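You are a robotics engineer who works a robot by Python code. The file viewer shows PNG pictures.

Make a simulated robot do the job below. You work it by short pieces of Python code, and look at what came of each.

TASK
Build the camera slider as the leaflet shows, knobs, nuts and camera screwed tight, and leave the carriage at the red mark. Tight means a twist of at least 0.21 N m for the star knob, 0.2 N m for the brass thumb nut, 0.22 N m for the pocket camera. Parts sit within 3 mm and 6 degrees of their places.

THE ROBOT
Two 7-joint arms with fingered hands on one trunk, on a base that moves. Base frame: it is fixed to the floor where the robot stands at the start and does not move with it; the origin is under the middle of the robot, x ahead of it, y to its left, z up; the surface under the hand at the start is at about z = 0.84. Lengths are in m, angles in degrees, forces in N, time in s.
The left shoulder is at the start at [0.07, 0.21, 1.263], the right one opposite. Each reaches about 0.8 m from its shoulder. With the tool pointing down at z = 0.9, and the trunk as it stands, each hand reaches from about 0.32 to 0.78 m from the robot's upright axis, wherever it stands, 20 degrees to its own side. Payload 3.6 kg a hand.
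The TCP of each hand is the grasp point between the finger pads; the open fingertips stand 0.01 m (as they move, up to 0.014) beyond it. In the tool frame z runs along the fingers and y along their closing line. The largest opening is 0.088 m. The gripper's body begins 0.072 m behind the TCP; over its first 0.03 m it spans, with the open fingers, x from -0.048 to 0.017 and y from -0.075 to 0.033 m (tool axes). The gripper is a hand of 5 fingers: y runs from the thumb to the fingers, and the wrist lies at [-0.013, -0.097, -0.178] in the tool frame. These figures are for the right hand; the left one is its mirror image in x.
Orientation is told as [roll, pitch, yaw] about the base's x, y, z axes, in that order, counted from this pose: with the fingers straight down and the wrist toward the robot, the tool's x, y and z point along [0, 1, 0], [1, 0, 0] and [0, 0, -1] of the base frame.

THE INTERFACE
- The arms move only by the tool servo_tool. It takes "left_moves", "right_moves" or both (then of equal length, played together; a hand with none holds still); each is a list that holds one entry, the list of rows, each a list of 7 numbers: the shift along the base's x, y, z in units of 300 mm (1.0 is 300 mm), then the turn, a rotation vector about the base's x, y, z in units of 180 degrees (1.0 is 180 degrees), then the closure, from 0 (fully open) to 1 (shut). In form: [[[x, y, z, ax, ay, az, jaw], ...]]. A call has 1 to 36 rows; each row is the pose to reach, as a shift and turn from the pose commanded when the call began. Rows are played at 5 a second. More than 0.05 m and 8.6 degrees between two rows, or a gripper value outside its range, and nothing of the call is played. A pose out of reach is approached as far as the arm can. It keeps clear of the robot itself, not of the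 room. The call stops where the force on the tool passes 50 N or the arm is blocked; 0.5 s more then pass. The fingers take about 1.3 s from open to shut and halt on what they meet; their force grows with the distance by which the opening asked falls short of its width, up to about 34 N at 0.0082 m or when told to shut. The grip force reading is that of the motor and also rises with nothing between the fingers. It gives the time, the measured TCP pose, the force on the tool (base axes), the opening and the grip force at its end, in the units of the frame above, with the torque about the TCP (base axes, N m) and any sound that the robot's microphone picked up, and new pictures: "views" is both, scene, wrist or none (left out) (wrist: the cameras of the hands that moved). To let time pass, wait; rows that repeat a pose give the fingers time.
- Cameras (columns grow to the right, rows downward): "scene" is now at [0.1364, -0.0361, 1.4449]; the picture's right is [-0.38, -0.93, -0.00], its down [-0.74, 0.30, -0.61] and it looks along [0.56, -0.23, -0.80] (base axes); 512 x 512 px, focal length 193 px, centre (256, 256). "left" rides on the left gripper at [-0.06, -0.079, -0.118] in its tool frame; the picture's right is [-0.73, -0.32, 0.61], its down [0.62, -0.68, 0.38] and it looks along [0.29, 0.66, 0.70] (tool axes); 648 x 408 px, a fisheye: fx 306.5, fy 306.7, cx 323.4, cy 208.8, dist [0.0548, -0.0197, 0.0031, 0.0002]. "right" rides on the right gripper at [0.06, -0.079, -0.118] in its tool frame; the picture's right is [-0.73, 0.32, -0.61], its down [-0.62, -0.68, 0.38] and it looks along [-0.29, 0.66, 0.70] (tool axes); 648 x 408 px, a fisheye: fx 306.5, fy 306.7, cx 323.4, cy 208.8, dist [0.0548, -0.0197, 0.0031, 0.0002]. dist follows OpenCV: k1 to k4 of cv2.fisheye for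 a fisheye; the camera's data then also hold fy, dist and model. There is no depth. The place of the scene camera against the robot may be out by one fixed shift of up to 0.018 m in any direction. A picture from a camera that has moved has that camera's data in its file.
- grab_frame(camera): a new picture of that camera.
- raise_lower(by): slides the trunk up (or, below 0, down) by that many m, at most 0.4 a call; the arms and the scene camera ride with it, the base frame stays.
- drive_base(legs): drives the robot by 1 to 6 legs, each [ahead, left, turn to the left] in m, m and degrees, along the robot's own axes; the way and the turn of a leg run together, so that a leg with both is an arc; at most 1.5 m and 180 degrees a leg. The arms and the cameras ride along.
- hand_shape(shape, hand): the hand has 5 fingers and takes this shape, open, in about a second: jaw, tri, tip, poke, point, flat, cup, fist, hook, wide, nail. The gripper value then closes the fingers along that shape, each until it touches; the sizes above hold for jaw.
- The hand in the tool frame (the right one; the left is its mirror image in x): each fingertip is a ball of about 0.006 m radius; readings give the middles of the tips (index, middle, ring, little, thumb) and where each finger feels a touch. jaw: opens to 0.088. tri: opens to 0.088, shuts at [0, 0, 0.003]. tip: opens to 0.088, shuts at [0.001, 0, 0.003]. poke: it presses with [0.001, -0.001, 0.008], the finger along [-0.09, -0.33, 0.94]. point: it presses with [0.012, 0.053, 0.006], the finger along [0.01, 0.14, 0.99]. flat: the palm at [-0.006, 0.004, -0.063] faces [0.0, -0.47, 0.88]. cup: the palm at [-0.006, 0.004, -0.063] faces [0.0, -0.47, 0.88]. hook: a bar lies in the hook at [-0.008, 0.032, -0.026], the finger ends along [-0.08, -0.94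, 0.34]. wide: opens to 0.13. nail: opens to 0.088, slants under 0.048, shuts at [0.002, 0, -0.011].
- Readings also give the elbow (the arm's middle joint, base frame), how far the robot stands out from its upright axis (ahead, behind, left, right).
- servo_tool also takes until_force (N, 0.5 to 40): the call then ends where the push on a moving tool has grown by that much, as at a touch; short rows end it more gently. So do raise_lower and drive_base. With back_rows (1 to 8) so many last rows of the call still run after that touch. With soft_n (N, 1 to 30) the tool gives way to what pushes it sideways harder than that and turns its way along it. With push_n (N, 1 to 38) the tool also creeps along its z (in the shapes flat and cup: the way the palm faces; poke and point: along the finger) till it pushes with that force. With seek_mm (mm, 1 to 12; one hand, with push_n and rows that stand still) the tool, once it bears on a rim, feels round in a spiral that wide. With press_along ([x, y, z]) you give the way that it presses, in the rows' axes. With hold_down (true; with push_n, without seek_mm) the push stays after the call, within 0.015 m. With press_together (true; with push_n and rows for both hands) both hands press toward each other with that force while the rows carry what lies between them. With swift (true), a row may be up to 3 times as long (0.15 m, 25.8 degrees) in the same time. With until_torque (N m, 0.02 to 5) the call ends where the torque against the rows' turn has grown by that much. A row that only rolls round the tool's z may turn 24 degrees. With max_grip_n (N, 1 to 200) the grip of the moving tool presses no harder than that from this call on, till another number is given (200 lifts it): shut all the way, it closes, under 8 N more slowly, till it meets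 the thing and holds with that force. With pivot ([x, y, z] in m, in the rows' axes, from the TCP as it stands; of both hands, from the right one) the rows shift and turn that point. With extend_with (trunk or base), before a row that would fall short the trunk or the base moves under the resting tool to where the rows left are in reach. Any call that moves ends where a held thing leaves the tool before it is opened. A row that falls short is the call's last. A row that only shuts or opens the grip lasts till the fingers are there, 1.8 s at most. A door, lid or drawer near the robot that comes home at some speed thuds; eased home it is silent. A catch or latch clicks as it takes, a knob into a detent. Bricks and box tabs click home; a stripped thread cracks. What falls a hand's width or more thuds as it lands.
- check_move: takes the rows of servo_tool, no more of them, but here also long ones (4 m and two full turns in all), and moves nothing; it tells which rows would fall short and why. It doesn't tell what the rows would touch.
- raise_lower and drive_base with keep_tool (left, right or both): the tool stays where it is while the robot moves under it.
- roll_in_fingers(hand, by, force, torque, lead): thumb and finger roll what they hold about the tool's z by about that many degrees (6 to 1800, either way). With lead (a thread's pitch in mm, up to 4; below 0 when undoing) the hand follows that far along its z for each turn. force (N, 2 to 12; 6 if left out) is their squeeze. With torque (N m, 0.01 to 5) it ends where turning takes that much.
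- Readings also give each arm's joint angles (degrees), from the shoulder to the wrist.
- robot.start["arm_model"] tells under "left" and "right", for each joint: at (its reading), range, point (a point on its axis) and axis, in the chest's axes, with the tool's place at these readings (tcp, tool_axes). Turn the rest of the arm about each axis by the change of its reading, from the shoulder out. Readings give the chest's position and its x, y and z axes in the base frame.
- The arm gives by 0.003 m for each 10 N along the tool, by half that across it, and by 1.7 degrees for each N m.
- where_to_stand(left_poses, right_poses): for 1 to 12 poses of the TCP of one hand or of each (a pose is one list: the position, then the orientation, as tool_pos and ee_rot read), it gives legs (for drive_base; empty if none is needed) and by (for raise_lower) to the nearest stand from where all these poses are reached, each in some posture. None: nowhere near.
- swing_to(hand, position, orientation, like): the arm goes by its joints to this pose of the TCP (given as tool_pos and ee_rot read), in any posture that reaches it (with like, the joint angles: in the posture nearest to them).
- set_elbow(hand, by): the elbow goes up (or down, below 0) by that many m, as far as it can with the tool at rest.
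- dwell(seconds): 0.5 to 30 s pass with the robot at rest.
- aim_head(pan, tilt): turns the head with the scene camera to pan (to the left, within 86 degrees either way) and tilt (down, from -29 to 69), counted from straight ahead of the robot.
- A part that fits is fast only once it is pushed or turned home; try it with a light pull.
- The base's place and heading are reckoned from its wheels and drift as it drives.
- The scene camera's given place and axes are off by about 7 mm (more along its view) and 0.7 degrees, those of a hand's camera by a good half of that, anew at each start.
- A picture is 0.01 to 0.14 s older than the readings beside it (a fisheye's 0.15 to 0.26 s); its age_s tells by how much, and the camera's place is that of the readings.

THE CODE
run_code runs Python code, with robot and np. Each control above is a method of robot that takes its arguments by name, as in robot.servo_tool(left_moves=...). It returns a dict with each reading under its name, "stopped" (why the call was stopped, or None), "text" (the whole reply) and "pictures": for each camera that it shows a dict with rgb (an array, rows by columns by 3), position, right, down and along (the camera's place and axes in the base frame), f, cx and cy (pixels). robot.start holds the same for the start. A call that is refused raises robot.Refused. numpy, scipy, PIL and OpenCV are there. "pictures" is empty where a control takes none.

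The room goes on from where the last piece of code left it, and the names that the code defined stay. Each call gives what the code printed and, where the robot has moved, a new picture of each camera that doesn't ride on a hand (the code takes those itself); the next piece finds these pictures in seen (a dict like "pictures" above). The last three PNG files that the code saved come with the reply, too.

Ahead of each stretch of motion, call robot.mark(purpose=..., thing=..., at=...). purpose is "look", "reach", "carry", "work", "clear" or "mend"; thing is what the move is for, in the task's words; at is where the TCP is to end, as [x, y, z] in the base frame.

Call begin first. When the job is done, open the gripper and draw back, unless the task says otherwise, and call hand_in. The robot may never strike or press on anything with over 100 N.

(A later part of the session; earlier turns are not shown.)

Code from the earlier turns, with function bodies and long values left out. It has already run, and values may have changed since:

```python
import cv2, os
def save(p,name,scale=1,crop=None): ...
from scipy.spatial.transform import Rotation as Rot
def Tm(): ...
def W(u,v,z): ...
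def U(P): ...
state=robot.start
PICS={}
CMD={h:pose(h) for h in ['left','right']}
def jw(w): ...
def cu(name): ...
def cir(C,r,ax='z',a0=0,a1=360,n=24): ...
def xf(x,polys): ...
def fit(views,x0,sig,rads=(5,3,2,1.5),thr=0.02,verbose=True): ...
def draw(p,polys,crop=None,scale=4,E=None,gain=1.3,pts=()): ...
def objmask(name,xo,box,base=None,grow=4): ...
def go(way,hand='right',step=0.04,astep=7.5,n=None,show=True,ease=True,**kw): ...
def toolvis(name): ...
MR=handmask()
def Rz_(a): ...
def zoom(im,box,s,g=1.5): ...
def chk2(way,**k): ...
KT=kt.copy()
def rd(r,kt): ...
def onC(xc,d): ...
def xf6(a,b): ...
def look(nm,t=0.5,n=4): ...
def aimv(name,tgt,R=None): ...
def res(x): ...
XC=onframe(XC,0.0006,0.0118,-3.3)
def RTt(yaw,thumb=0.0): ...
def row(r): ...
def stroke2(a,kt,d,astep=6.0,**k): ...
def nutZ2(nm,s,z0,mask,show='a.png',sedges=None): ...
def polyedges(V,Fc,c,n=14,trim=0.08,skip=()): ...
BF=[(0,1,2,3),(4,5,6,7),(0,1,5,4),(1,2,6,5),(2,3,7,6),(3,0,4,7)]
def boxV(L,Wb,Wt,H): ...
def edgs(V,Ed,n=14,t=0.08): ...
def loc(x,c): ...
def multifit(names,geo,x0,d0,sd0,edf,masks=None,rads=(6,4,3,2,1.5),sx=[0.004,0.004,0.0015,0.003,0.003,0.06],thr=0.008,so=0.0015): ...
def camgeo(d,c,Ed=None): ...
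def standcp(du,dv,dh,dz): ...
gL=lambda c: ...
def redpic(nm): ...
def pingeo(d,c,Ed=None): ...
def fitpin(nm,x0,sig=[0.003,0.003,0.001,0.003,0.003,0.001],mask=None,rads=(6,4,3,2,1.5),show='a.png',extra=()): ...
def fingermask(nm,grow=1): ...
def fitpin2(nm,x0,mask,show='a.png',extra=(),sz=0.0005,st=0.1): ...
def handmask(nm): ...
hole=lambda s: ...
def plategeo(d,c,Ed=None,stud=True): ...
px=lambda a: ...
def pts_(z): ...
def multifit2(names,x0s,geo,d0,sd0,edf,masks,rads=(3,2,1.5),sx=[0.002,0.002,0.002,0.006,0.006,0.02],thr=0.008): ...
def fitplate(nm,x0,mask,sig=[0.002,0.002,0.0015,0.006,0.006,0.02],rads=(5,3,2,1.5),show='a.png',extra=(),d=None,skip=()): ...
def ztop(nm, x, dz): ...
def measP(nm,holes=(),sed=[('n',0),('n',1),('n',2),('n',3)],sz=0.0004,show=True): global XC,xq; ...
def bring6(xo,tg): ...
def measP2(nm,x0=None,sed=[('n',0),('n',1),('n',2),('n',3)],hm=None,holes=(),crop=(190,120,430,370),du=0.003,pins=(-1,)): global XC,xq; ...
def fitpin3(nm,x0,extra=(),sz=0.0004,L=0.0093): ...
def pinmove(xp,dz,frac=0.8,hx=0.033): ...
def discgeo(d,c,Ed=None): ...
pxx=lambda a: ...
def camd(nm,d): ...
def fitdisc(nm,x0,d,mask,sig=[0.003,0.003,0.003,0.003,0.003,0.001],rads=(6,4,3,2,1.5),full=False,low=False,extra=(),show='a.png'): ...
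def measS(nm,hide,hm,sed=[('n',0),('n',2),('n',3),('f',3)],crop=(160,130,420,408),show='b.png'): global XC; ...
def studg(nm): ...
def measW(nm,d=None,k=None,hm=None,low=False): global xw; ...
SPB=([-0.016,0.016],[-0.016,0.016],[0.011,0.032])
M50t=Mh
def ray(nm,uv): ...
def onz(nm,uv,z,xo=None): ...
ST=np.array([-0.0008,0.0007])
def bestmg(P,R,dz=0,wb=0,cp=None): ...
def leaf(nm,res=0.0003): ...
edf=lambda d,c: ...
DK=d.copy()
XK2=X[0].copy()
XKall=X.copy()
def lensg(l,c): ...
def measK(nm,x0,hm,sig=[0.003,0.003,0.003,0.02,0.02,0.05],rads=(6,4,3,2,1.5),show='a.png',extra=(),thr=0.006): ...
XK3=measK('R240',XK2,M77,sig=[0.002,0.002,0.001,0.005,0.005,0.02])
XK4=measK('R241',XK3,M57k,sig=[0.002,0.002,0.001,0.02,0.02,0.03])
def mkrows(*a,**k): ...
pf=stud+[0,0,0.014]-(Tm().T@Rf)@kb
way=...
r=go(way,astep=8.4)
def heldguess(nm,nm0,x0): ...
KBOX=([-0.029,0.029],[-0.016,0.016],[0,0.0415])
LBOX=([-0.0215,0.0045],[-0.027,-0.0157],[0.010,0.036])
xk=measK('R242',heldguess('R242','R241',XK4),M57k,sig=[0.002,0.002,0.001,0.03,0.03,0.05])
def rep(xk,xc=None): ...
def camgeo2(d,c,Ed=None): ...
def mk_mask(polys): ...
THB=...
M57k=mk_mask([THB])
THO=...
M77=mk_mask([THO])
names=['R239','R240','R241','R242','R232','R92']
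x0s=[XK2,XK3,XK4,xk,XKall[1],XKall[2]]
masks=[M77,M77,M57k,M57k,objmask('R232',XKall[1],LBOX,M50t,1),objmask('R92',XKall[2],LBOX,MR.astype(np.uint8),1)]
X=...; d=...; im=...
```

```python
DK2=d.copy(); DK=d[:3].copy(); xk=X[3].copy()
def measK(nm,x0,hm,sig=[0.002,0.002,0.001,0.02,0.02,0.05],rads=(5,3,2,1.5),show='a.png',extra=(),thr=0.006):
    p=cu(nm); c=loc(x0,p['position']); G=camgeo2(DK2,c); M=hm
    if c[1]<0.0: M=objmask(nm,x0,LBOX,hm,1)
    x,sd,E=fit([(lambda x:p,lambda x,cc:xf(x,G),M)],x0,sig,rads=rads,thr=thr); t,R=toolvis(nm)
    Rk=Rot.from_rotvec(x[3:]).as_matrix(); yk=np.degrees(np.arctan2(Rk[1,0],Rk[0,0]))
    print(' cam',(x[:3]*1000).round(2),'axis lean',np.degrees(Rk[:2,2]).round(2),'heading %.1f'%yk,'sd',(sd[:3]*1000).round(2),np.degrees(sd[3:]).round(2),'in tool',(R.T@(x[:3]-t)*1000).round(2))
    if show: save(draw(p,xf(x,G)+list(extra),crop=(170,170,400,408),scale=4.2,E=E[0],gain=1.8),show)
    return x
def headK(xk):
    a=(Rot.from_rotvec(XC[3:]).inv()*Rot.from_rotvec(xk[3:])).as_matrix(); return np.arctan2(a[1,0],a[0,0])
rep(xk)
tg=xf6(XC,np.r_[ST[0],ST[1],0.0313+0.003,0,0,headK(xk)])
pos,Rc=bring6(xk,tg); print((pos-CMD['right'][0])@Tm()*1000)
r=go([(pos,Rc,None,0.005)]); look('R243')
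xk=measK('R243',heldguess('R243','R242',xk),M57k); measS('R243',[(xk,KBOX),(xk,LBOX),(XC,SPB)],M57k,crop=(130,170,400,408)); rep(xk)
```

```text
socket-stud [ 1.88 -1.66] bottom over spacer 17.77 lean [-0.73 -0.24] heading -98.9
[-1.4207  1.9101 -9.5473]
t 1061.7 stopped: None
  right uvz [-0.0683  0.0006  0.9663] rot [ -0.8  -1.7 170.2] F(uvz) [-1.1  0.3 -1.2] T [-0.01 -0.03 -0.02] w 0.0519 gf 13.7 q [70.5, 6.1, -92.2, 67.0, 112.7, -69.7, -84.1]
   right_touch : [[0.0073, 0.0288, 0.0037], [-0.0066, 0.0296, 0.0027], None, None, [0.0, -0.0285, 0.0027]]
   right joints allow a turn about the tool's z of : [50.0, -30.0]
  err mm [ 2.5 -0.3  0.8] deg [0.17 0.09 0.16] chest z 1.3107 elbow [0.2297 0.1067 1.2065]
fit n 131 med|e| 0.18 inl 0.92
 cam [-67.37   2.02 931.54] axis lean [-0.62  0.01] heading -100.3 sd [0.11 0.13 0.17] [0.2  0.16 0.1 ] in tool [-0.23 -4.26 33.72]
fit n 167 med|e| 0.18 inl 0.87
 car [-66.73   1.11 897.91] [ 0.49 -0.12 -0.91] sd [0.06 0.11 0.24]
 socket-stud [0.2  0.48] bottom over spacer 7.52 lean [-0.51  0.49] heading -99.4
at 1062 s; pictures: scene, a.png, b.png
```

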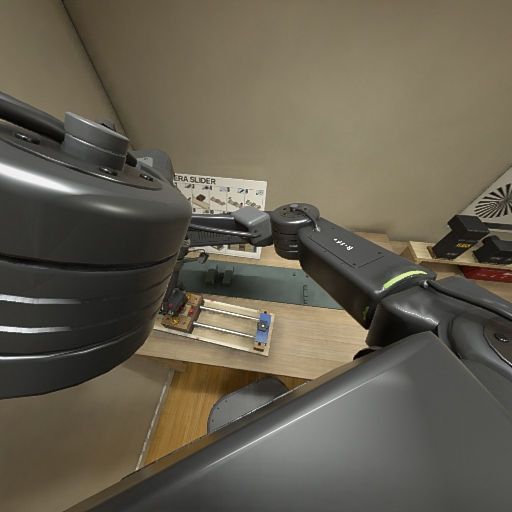

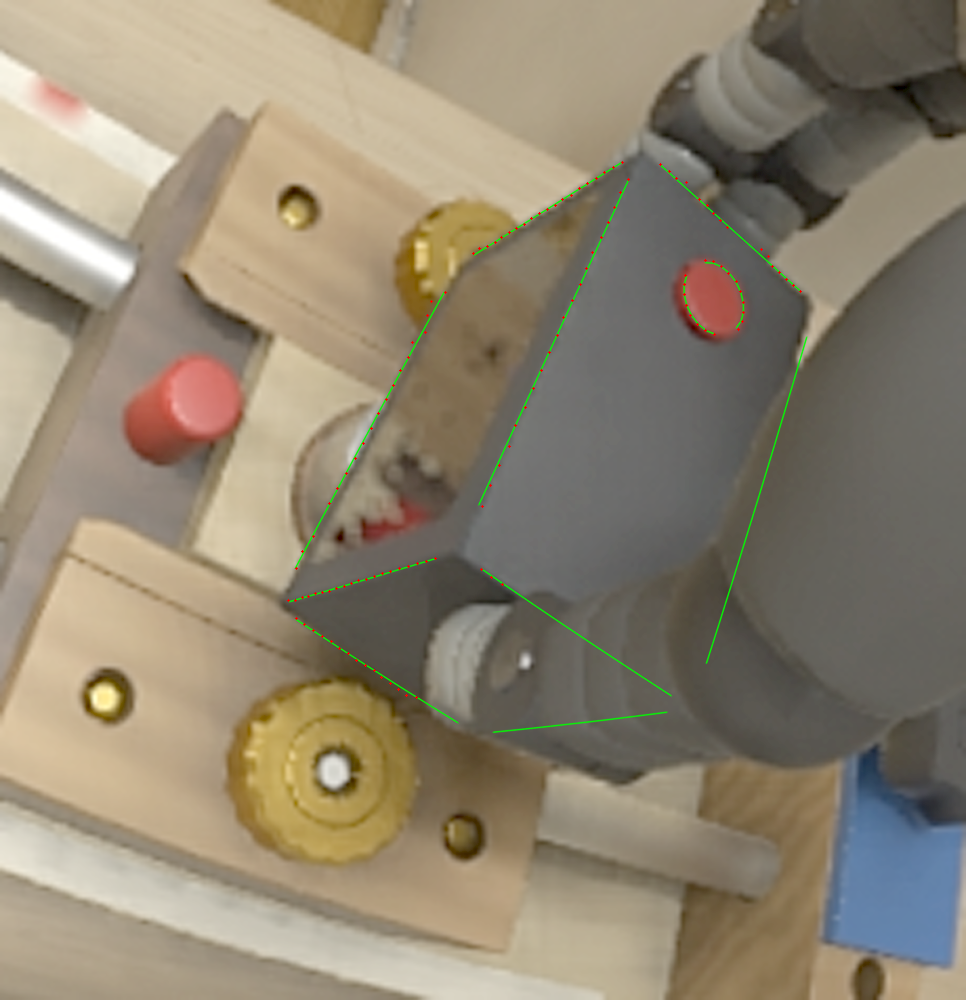

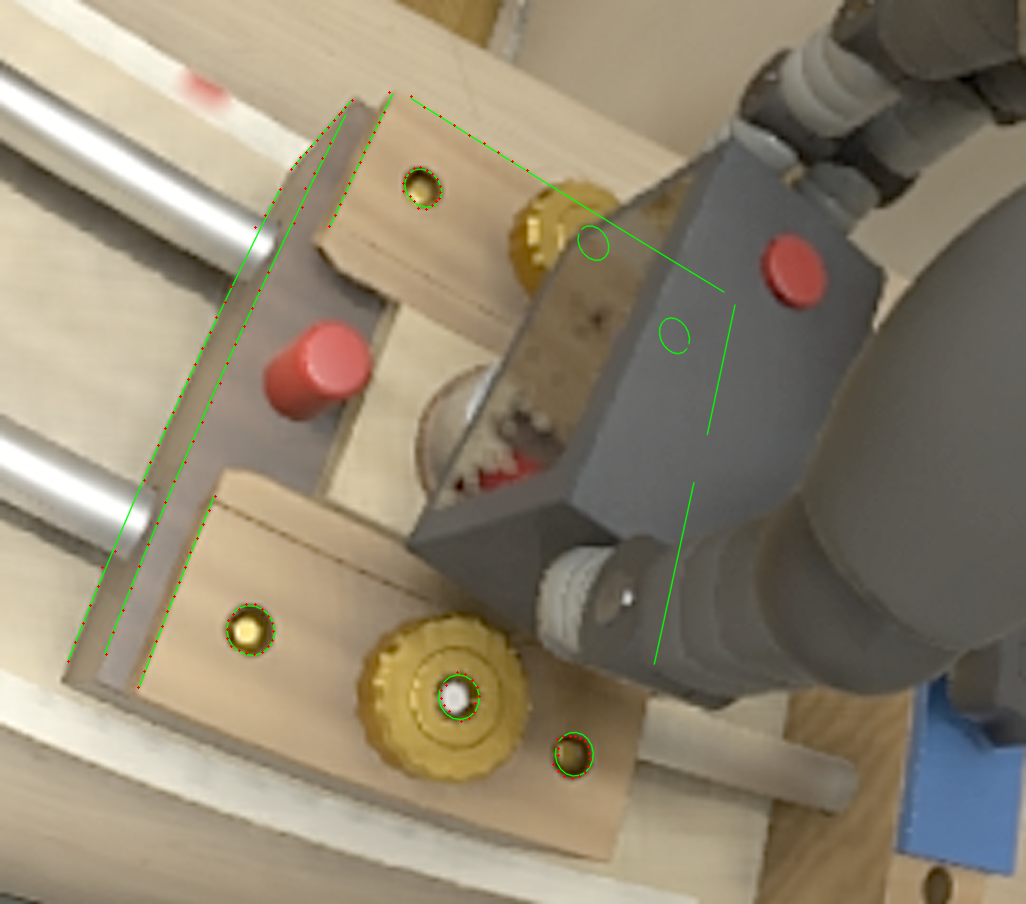

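```python
p,R=CMD['right']; p1=p+Tm()@np.array([-0.0003,-0.0002,-0.001])
r=go([(p1,R,None,0.002),(p1-[0,0,0.0062],R,None,0.0008)],until_force=2.0)
look('R244'); print(state['right_mean force'])
xk=measK('R244',heldguess('R244','R243',xk),M57k); measS('R244',[(xk,KBOX),(xk,LBOX),(XC,SPB)],M57k,crop=(130,170,400,408),show=None); rep(xk)
```

```text
t 1063.6 stopped: stopped in row 5 (right hand): the force on the tool changed by as much as was asked; the commanded pose now lies on the row's line, as far along as the tool got
  right uvz [-0.0699  0.0012  0.9643] rot [ -0.8  -1.7 170.2] F(uvz) [ 0.4  0.1 -0.5] T [ 0.05 -0.02 -0.03] w 0.0519 gf 13.9 q [70.3, 6.1, -92.2, 66.8, 112.6, -69.7, -84.2]
   right_touch : [[0.0065, 0.0287, 0.0043], [-0.0064, 0.029, 0.0033], None, None, [-0.0002, -0.0291, 0.0034]]
   right joints allow a turn about the tool's z of : [50.0, -30.0]
   stopped in row 5 (right hand) : the force on the tool changed by as much as was asked; the commanded pose now lies on the row's line, as far along as the tool got
  (CMD reset to measured)
  err mm [1.3 0.5 6. ] deg [0.17 0.09 0.16] chest z 1.3107 elbow [0.2297 0.1067 1.2065]
[0.08, -0.71, 0.0]
fit n 131 med|e| 0.18 inl 0.91
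 cam [-68.31   3.24 930.43] axis lean [-0.81 -0.16] heading -99.9 sd [0.12 0.15 0.18] [0.19 0.16 0.1 ] in tool [-0.28 -4.48 33.53]
fit n 165 med|e| 0.17 inl 0.92
 car [-67.64   1.98 897.55] [ 0.43 -0.16 -0.89] sd [0.06 0.1  0.22]
 socket-stud [0.19 0.8 ] bottom over spacer 6.77 lean [-0.66  0.26] heading -99.0
at 1064 s; pictures: scene, a.png
```

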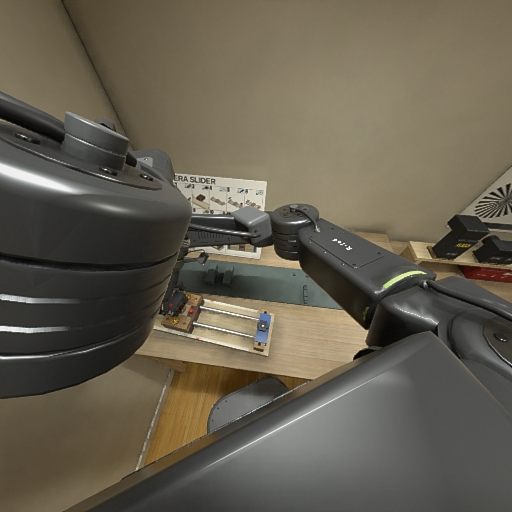

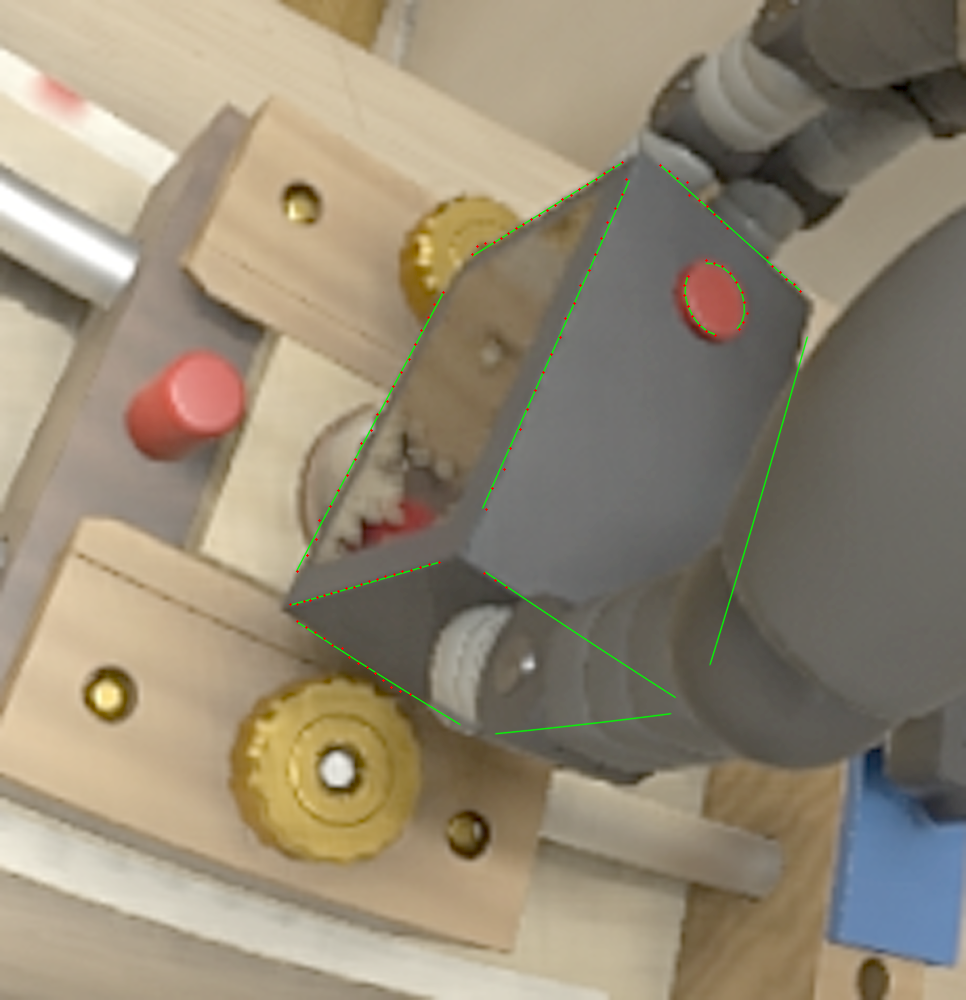

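```python
print(KT, globals().get('kt'))
def axis_in_tool(nm,z=0.033):
    t,R=toolvis(nm); s=onC(XC,[ST[0],ST[1],z]); return R.T@(s-t)
kt=axis_in_tool('R244'); print(kt*1000)
kt=np.array([-0.0003,-0.0036,0.033])
def twist(a,kt,dz=0.0,astep=6.0,pre=(),**k):
    p,R=CMD['right']
    if pre: p,R=pre[-1][0],pre[-1][1]
    c=p+R@np.array(kt); way=list(pre); n=int(np.ceil(abs(a)/astep))
    for i in range(1,n+1):
        Rn=Rz_(a*i/n)@R; way.append((c+[0,0,dz*i/n]-Rn@np.array(kt),Rn,None))
    return go(way,astep=25,ease=False,show=False,**k)
robot.mark(purpose='work',thing='pocket camera',at=[float(x) for x in CMD['right'][0]])
p,R=CMD['right']
r=twist(-45,kt,dz=-0.0002,astep=5,pre=[(p-[0,0,0.0005],R,None)],until_force=4.0); rd(r,kt)
look('R245'); print((np.array(state['right_mean force'])@Tm()).round(2))
xk=measK('R245',heldguess('R245','R244',xk),M57k); measS('R245',[(xk,KBOX),(xk,LBOX),(XC,SPB)],M57k,crop=(130,170,400,408)); rep(xk); print(axis_in_tool('R245')*1000)
```

```text
[-0.0002 -0.002  -0.0019] [ 0.     -0.0005  0.    ]
[-0.2987 -3.9218 33.4275]
  t 1066.8 None yaw 125.2 F [ 1.5  0.2 -2. ] twist 0.03 w 0.0518 gf 14.4 tips [[7.7, 31.8, 4.5], [-6.5, 31.5, 2.5], [-21.3, -4.3, -54.5], [-1.2, -32.9, 1.6]] [True, True, False, False, True] []
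[ 1.15 -0.67  1.2 ]
fit n 132 med|e| 0.16 inl 0.92
 cam [-70.32   1.45 930.21] axis lean [0.06 0.2 ] heading -143.6 sd [0.14 0.07 0.17] [0.25 0.16 0.1 ] in tool [-0.58 -4.29 33.53]
fit n 184 med|e| 0.16 inl 0.94
 car [-69.81   0.41 897.57] [ 0.44  0.04 -1.23] sd [0.08 0.06 0.21]
 socket-stud [0.23 0.58] bottom over spacer 6.53 lean [0.01 0.63] heading -142.4
[-0.4692 -3.8727 33.1795]
at 1067 s; pictures: scene, a.png, b.png
```

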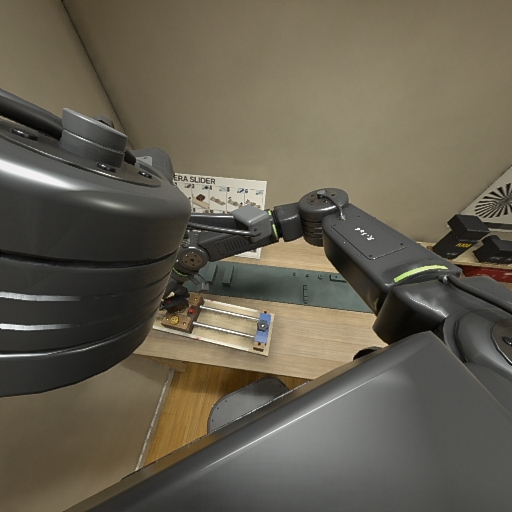

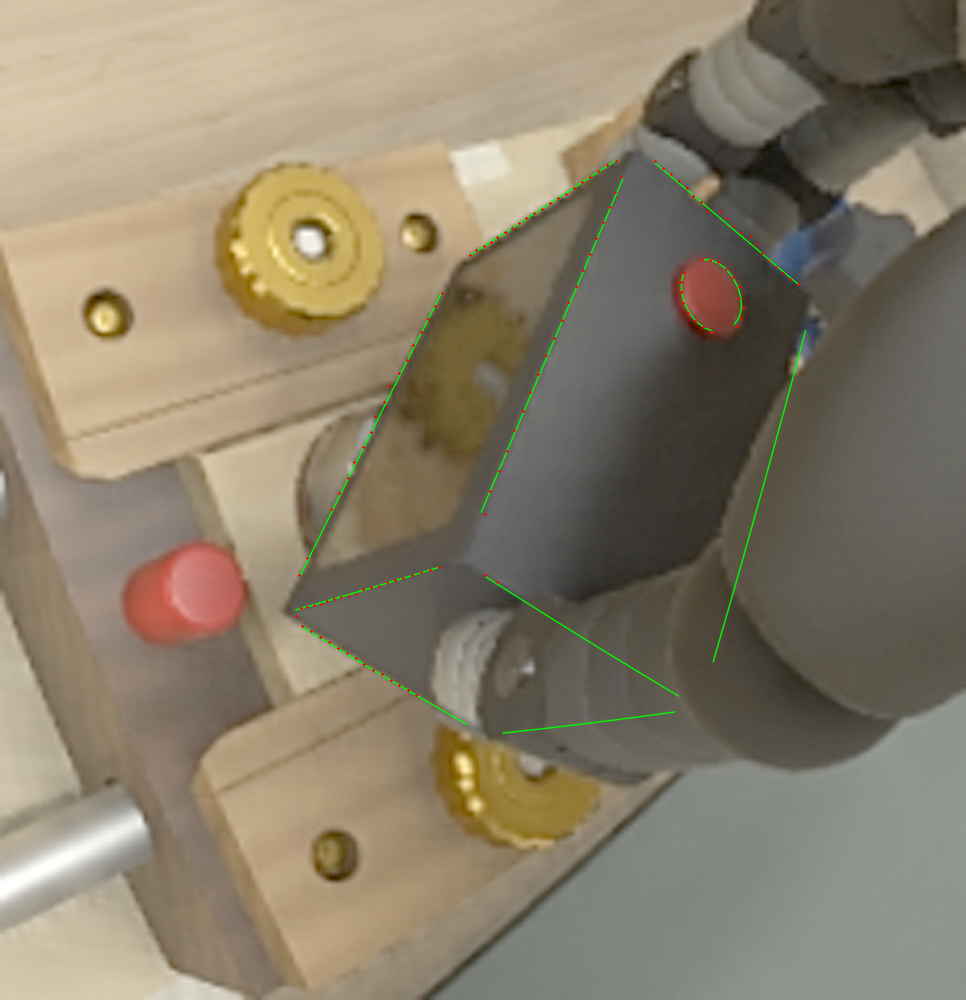

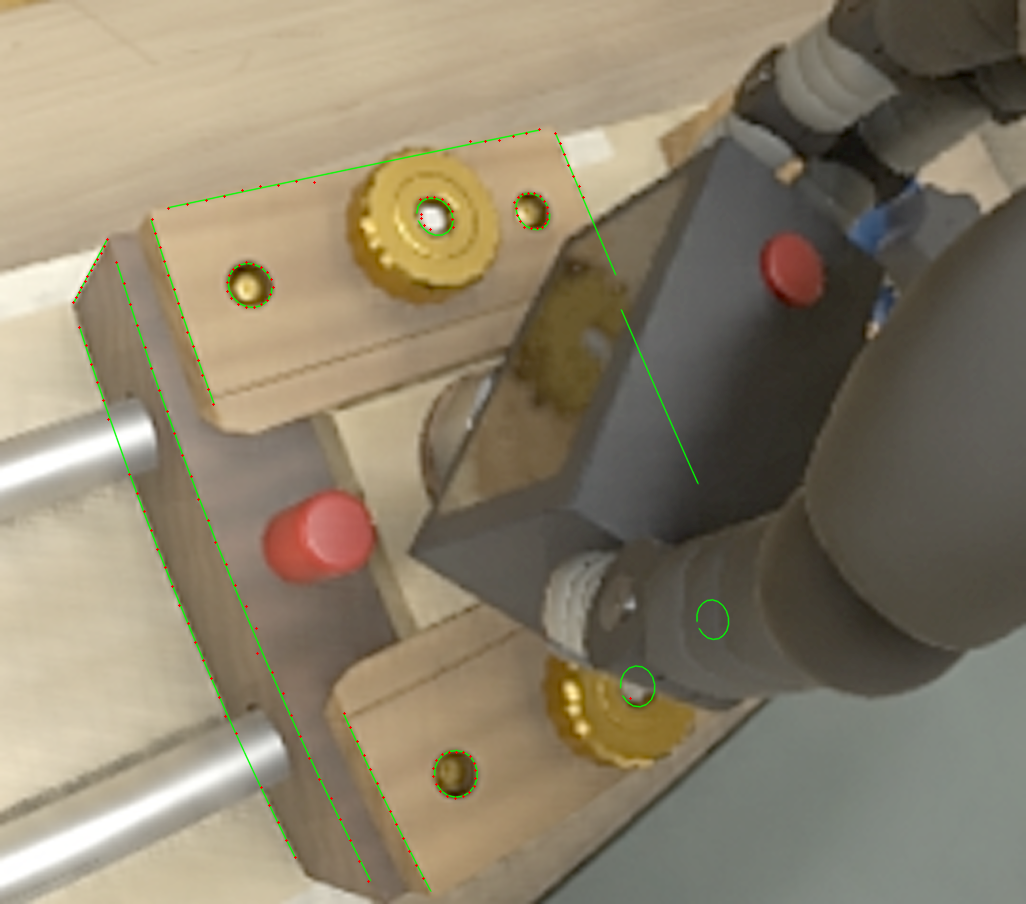

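```python
r=twist(-53,kt,dz=0.0001,astep=6,until_force=4.5); rd(r,kt)
look('R246'); print((np.array(state['right_mean force'])@Tm()).round(2))
xk=measK('R246',heldguess('R246','R245',xk),M57k); measS('R246',[(xk,KBOX),(xk,LBOX),(XC,SPB)],M57k,crop=(130,170,400,408)); rep(xk); print(axis_in_tool('R246')*1000)
```

```text
t 1069.6 None yaw 72.0 F [ 1.  -1.1 -0. ] twist 0.09 w 0.0514 gf 13.9 tips [[8.0, 31.9, 1.9], [-6.5, 31.5, 2.5], [-21.3, -4.3, -54.5], [0.5, -33.6, 3.2]] [True, True, False, False, True] []
[ 0.18 -0.92 -0.87]
fit n 130 med|e| 0.19 inl 0.90
 cam [-69.18   0.52 930.11] axis lean [0.33 1.65] heading 162.6 sd [0.12 0.13 0.18] [0.3 0.2 0.1] in tool [ 0.86 -4.45 33.71]
fit n 177 med|e| 0.26 inl 0.83
 car [-68.63   0.07 897.66] [-0.05 -0.06 -1.06] sd [0.08 0.06 0.3 ]
 socket-stud [ 0.28 -0.29] bottom over spacer 6.35 lean [0.37 1.61] heading 163.6
[ 0.6713 -4.1232 33.1694]
at 1070 s; pictures: scene, a.png, b.png
```

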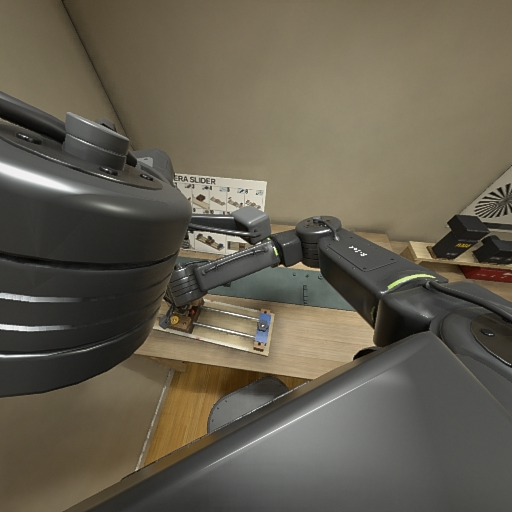

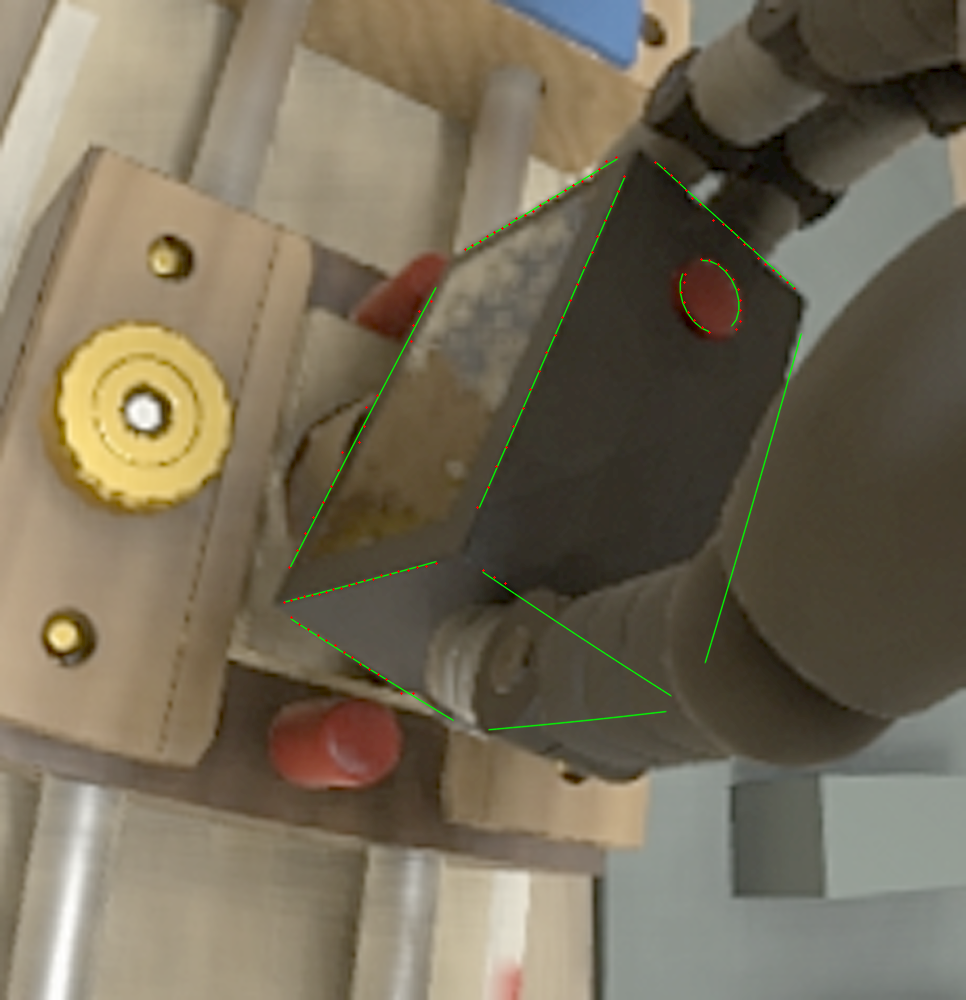

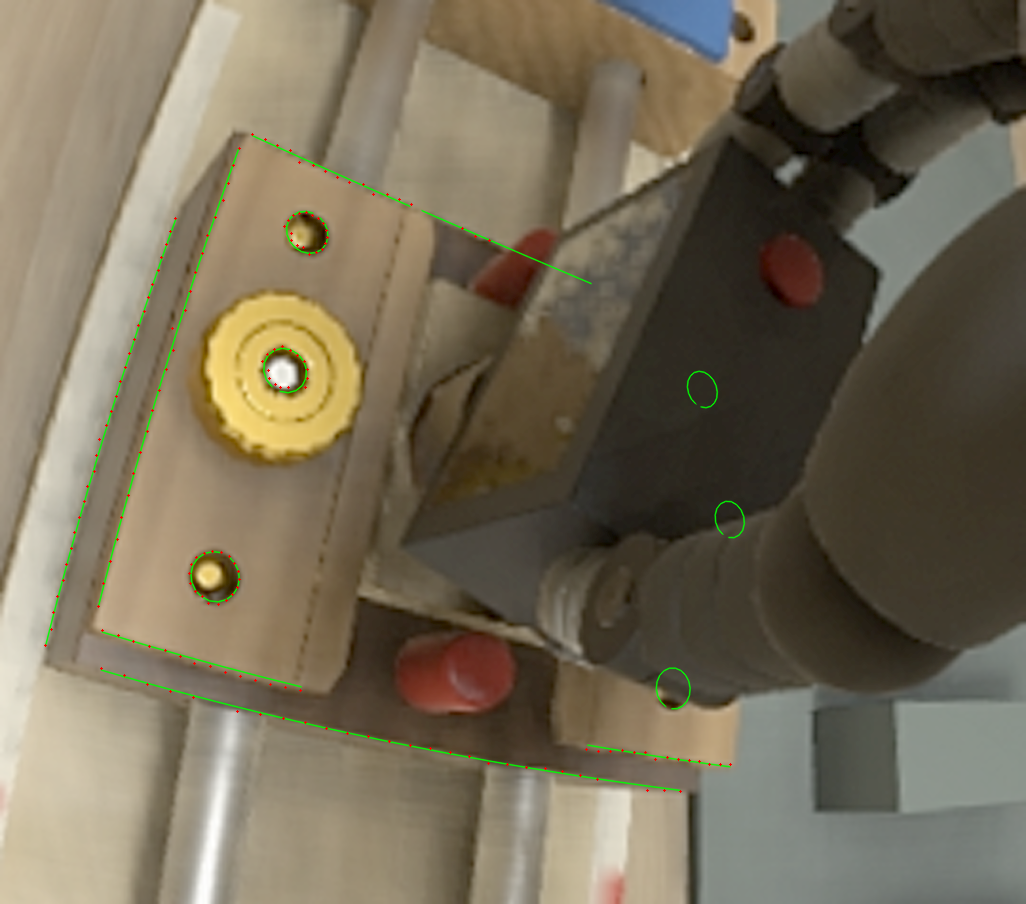

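```python
p,R=CMD['right']
r=go([(p+[0,0,0.003],R,None,0.0006)],until_force=2.0)
look('R247'); print((np.array(state['right_mean force'])@Tm()).round(2))
xk=measK('R247',heldguess('R247','R246',xk),M57k,show=None); measS('R247',[(xk,KBOX),(xk,LBOX),(XC,SPB)],M57k,crop=(130,170,400,408),show=None); rep(xk); print(axis_in_tool('R247')*1000)
```

```text
t 1071.8 stopped: stopped in row 5 (right hand): the force on the tool changed by as much as was asked; the commanded pose now lies on the row's line, as far along as the tool got
  right uvz [-0.0712  0.0037  0.965 ] rot [-0.8 -1.6 72.1] F(uvz) [-0.9  0.  -1.7] T [ 0.04 -0.01  0.06] w 0.0515 gf 13.6 q [63.5, 16.4, -93.9, 105.2, 28.4, -65.2, 61.5]
   right_touch : [[0.0081, 0.0285, 0.0024], [-0.0073, 0.0296, 0.0036], None, None, [-0.0001, -0.0292, 0.0032]]
   right joints allow a turn about the tool's z of : [20.0, -130.0]
   stopped in row 5 (right hand) : the force on the tool changed by as much as was asked; the commanded pose now lies on the row's line, as far along as the tool got
  (CMD reset to measured)
  err mm [ 1.7 -0.3 -1.7] deg [-0.03 -0.1  -0.1 ] chest z 1.3092 elbow [0.2811 0.1252 1.174 ]
[-0.61  0.1  -2.06]
fit n 130 med|e| 0.18 inl 0.91
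 cam [-68.48   1.49 931.78] axis lean [0.73 2.04] heading 162.8 sd [0.12 0.12 0.18] [0.28 0.19 0.1 ] in tool [ 1.   -4.25 33.79]
fit n 167 med|e| 0.22 inl 0.82
 car [-68.65   1.03 898.09] [-0.27 -0.19 -1.2 ] sd [0.08 0.06 0.29]
 socket-stud [ 1.08 -0.39] bottom over spacer 7.59 lean [0.88 1.8 ] heading 164.0
[ 1.0609 -3.2758 34.5064]
at 1072 s; pictures: scene
```

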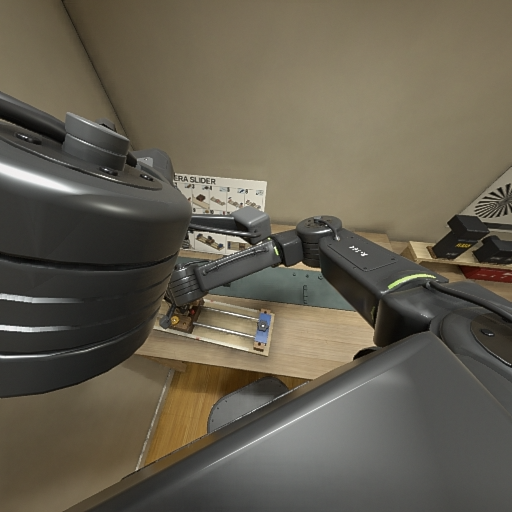

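```python
cr=(205,235,325,350)
a=zoom(PICS['R246']['rgb'],cr,6.5,2.2); b=zoom(PICS['R247']['rgb'],cr,6.5,2.2)
g=lambda im:cv2.cvtColor(im,cv2.COLOR_RGB2GRAY)
save(np.hstack([a,b]),'a.png'); save(np.stack([g(a),g(b),g(b)],2),'b.png')
def shift(n0,n1,box):
    A=cv2.cvtColor(PICS[n0]['rgb'],cv2.COLOR_RGB2GRAY).astype(np.float32); B=cv2.cvtColor(PICS[n1]['rgb'],cv2.COLOR_RGB2GRAY).astype(np.float32)
    M=np.zeros(A.shape,np.uint8); M[box[1]:box[3],box[0]:box[2]]=255
    T_=A[box[1]:box[3],box[0]:box[2]]; w=np.array([[1,0,box[0]],[0,1,box[1]]],np.float32)
    cc,w=cv2.findTransformECC(T_,B,w,cv2.MOTION_TRANSLATION,(3,100,1e-5),None,1); return (w[:,2]-box[:2]).round(2),round(cc,3)
for nm,box in (('nut',(180,245,228,295)),('pin',(232,335,268,360)),('spacer',(234,264,252,296)),('plate corner',(222,318,250,334)),('button',(328,228,352,254)),('cam corner',(236,296,270,322))): print(nm,shift('R246','R247',box))
```

```text
nut (array([-0.1 , -1.46]), 0.987)
pin (array([-0.65, -1.26]), 0.924)
spacer (array([-0.05, -0.62]), 0.951)
plate corner (array([-0.4 , -0.66]), 0.955)
button (array([ 0.  , -0.02]), 0.977)
cam corner (array([ 0.07, -0.21]), 0.969)
at 1072 s; pictures: a.png, b.png
```

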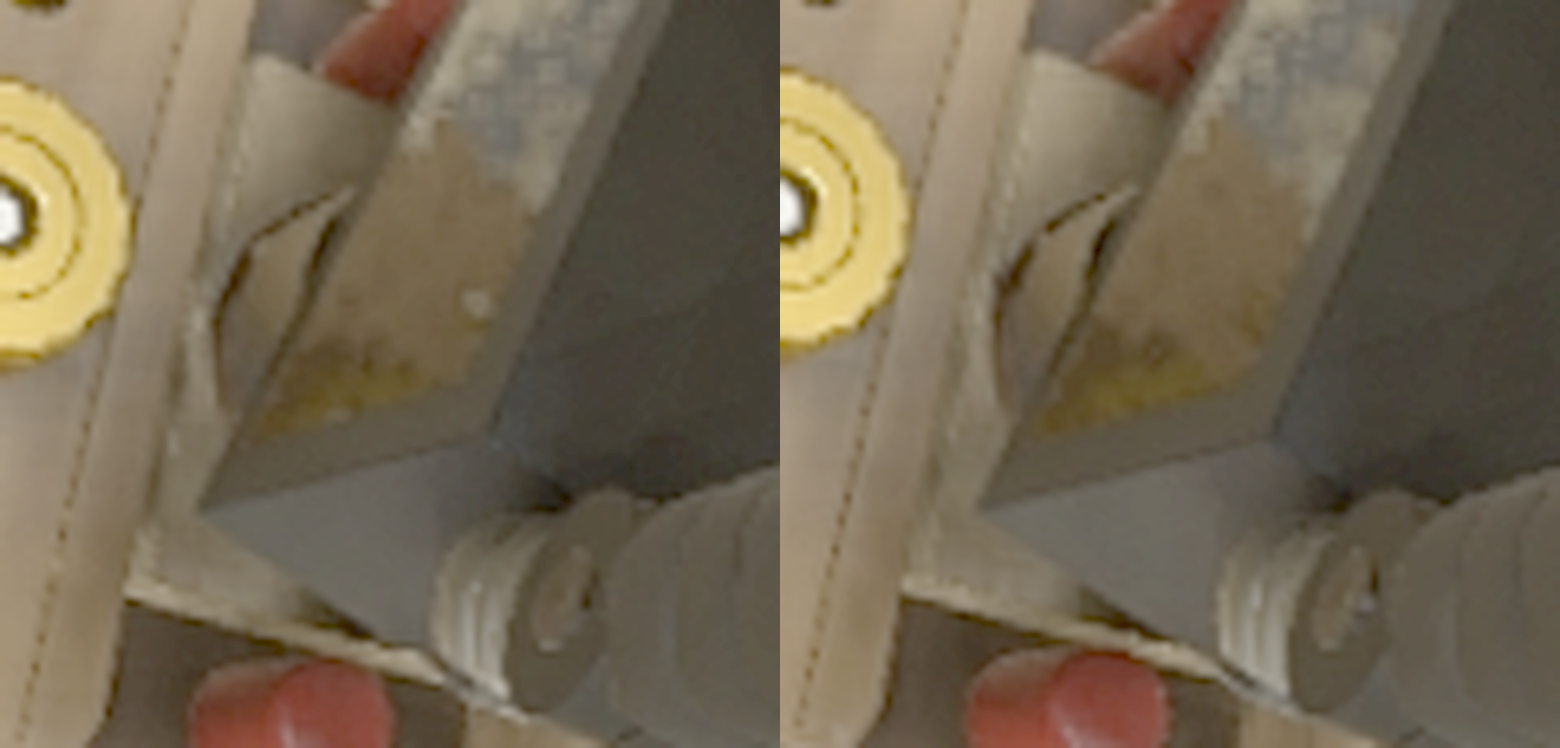

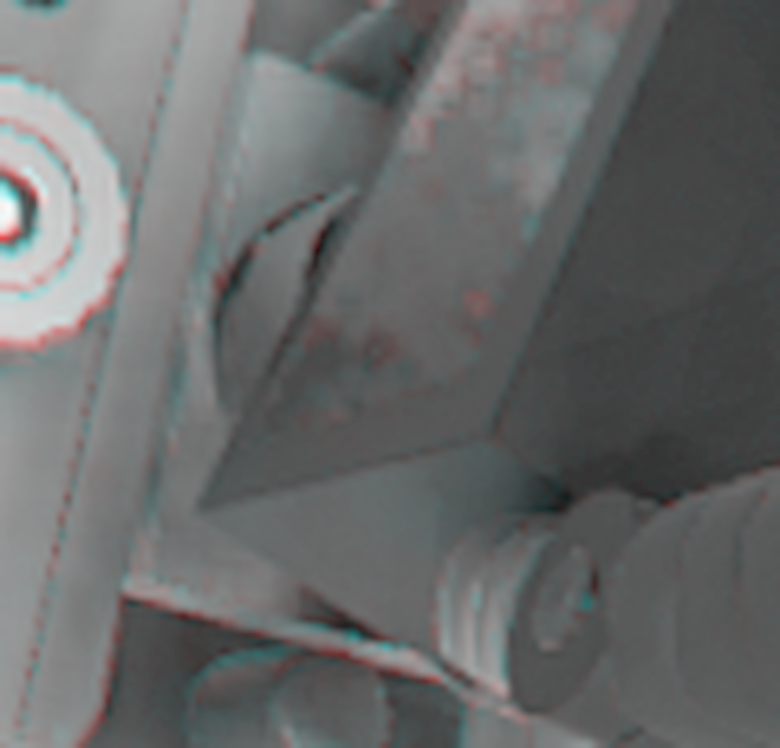

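```python
def hdg(x):
    Rk=Rot.from_rotvec(x[3:]).as_matrix(); return np.degrees(np.arctan2(Rk[1,0],Rk[0,0]))
def gripplan(x,lo=118,hi=208):
    """next grip: yaw in lo..hi, the stud axis in tool axes, kind"""
    h=hdg(x)
    for k in range(4):
        y=(h-90+90*k-lo)%360+lo
        if y<hi: break
    xo,zt={0:(0,-0.007),1:(0.014,-0.007),2:(0,-0.007),3:(-0.017,-0.005)}[k]
    return y,np.array([xo,-0.0032,zt]),k
def grippose(nm,x,y,kt,axis=None):
    top=xf(x,[np.array([[0,0,DK[2]]])])[0][0] if axis is None else axis
    Rg=RTt(y,1.5); return aimv(nm,top-(Tm().T@Rg)@kt,Rg)
def swingto(pos,Rn,kt0,kt1,w=0.082,w1=None,pre=(),astep=12):
    p,R=CMD['right']
    if pre: p,R=pre[-1][0],pre[-1][1]
    dv=Rot.from_matrix(Rn@R.T).as_rotvec(); n=int(np.ceil(np.degrees(np.linalg.norm(dv))/astep)); c0=p+R@kt0; c1=pos+Rn@kt1
    way=list(pre)+[(p,R,jw(w))]
    for i in range(1,n+1):
        t=i/n; Ri=Rot.from_rotvec(dv*t).as_matrix()@R; way.append((c0+(c1-c0)*t-Ri@(kt0+(kt1-kt0)*t),Ri,jw(w1) if (w1 and i==n) else None))
    return way
y,kt1,kind=gripplan(xk); print(y,kt1,kind)
ax=onC(XC,[ST[0]+0.0003,ST[1]+0.0003,0.0261+0.0063+DK[2]]); ax[2]-=0.0004
pos,Rn=grippose('R247',xk,y,kt1,ax); print(U(pos))
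p,R=CMD['right']; kt0=np.array([0.0005,-0.0032,-0.007])
way=swingto(pos,Rn,kt0,kt1,pre=[(p-[0,0,0.0015],R,None)])
try: chk2(way,astep=25)
except Exception as e: print(e)
```

```text
162.82359843942226 [ 0.014  -0.0032 -0.007 ] 1
[-0.0833  0.0035  0.9636]
10 every row is in reach
at 1072 s; pictures: scene
```

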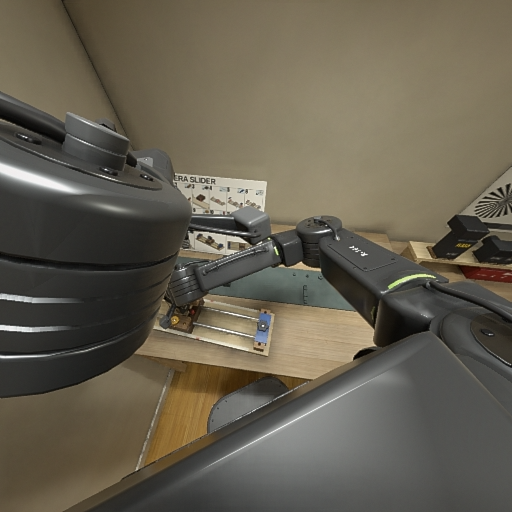

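```python
robot.mark(purpose='work',thing='pocket camera',at=[float(x) for x in pos])
try: r=go(way,astep=25)
except robot.Refused as e:
    print('refused',e); way=swingto(pos,Rn,kt0,kt1,pre=[(p-[0,0,0.0015],R,None)],astep=8.3); r=go(way,astep=25)
look('R248'); save(PICS['R248'],'c.png',2)
M82=cv2.dilate(M77,np.ones((5,5),np.uint8))
x0=np.r_[onC(XC,[ST[0],ST[1],0.0324]),0,0,np.radians(hdg(xk))]
xk=measK('R248',x0,M82,rads=(7,5,3,2,1.5)); measS('R248',[(xk,KBOX),(xk,LBOX),(XC,SPB)],M82,crop=(130,170,400,408)); rep(xk); print(axis_in_tool('R248',0.073)*1000)
```

```text
refused row 7 steps farther than a row can; nothing moved
t 1076.9 stopped: None
  right uvz [-0.086   0.0039  0.9634] rot [ -0.4  -1.6 162.7] F(uvz) [0.1 0.4 0. ] T [0.01 0.04 0.02] w 0.0802 gf 0.0 q [70.3, 5.1, -92.0, 65.2, 111.8, -65.9, -78.4]
   right joints allow a turn about the tool's z of : [40.0, -30.0]
  err mm [-2.8  0.3 -0.2] deg [-0.02  0.31 -0.05] chest z 1.3088 elbow [0.2236 0.107  1.2064]
fit n 121 med|e| 0.13 inl 0.91
 cam [-69.21   3.21 928.33] axis lean [-0.2  -0.05] heading 163.1 sd [0.11 0.2  0.25] [0.16 0.32 0.12] in tool [14.8  -7.07 34.24]
fit n 149 med|e| 0.17 inl 0.92
 car [-68.86   1.32 896.51] [-0.01 -0.07 -0.96] sd [0.06 0.14 0.34]
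 socket-stud [0.46 1.18] bottom over spacer 5.72 lean [-0.13 -0.06] heading 164.1
[14.4534 -4.6601 -6.8841]
at 1077 s; pictures: scene, c.png, a.png, b.png
```

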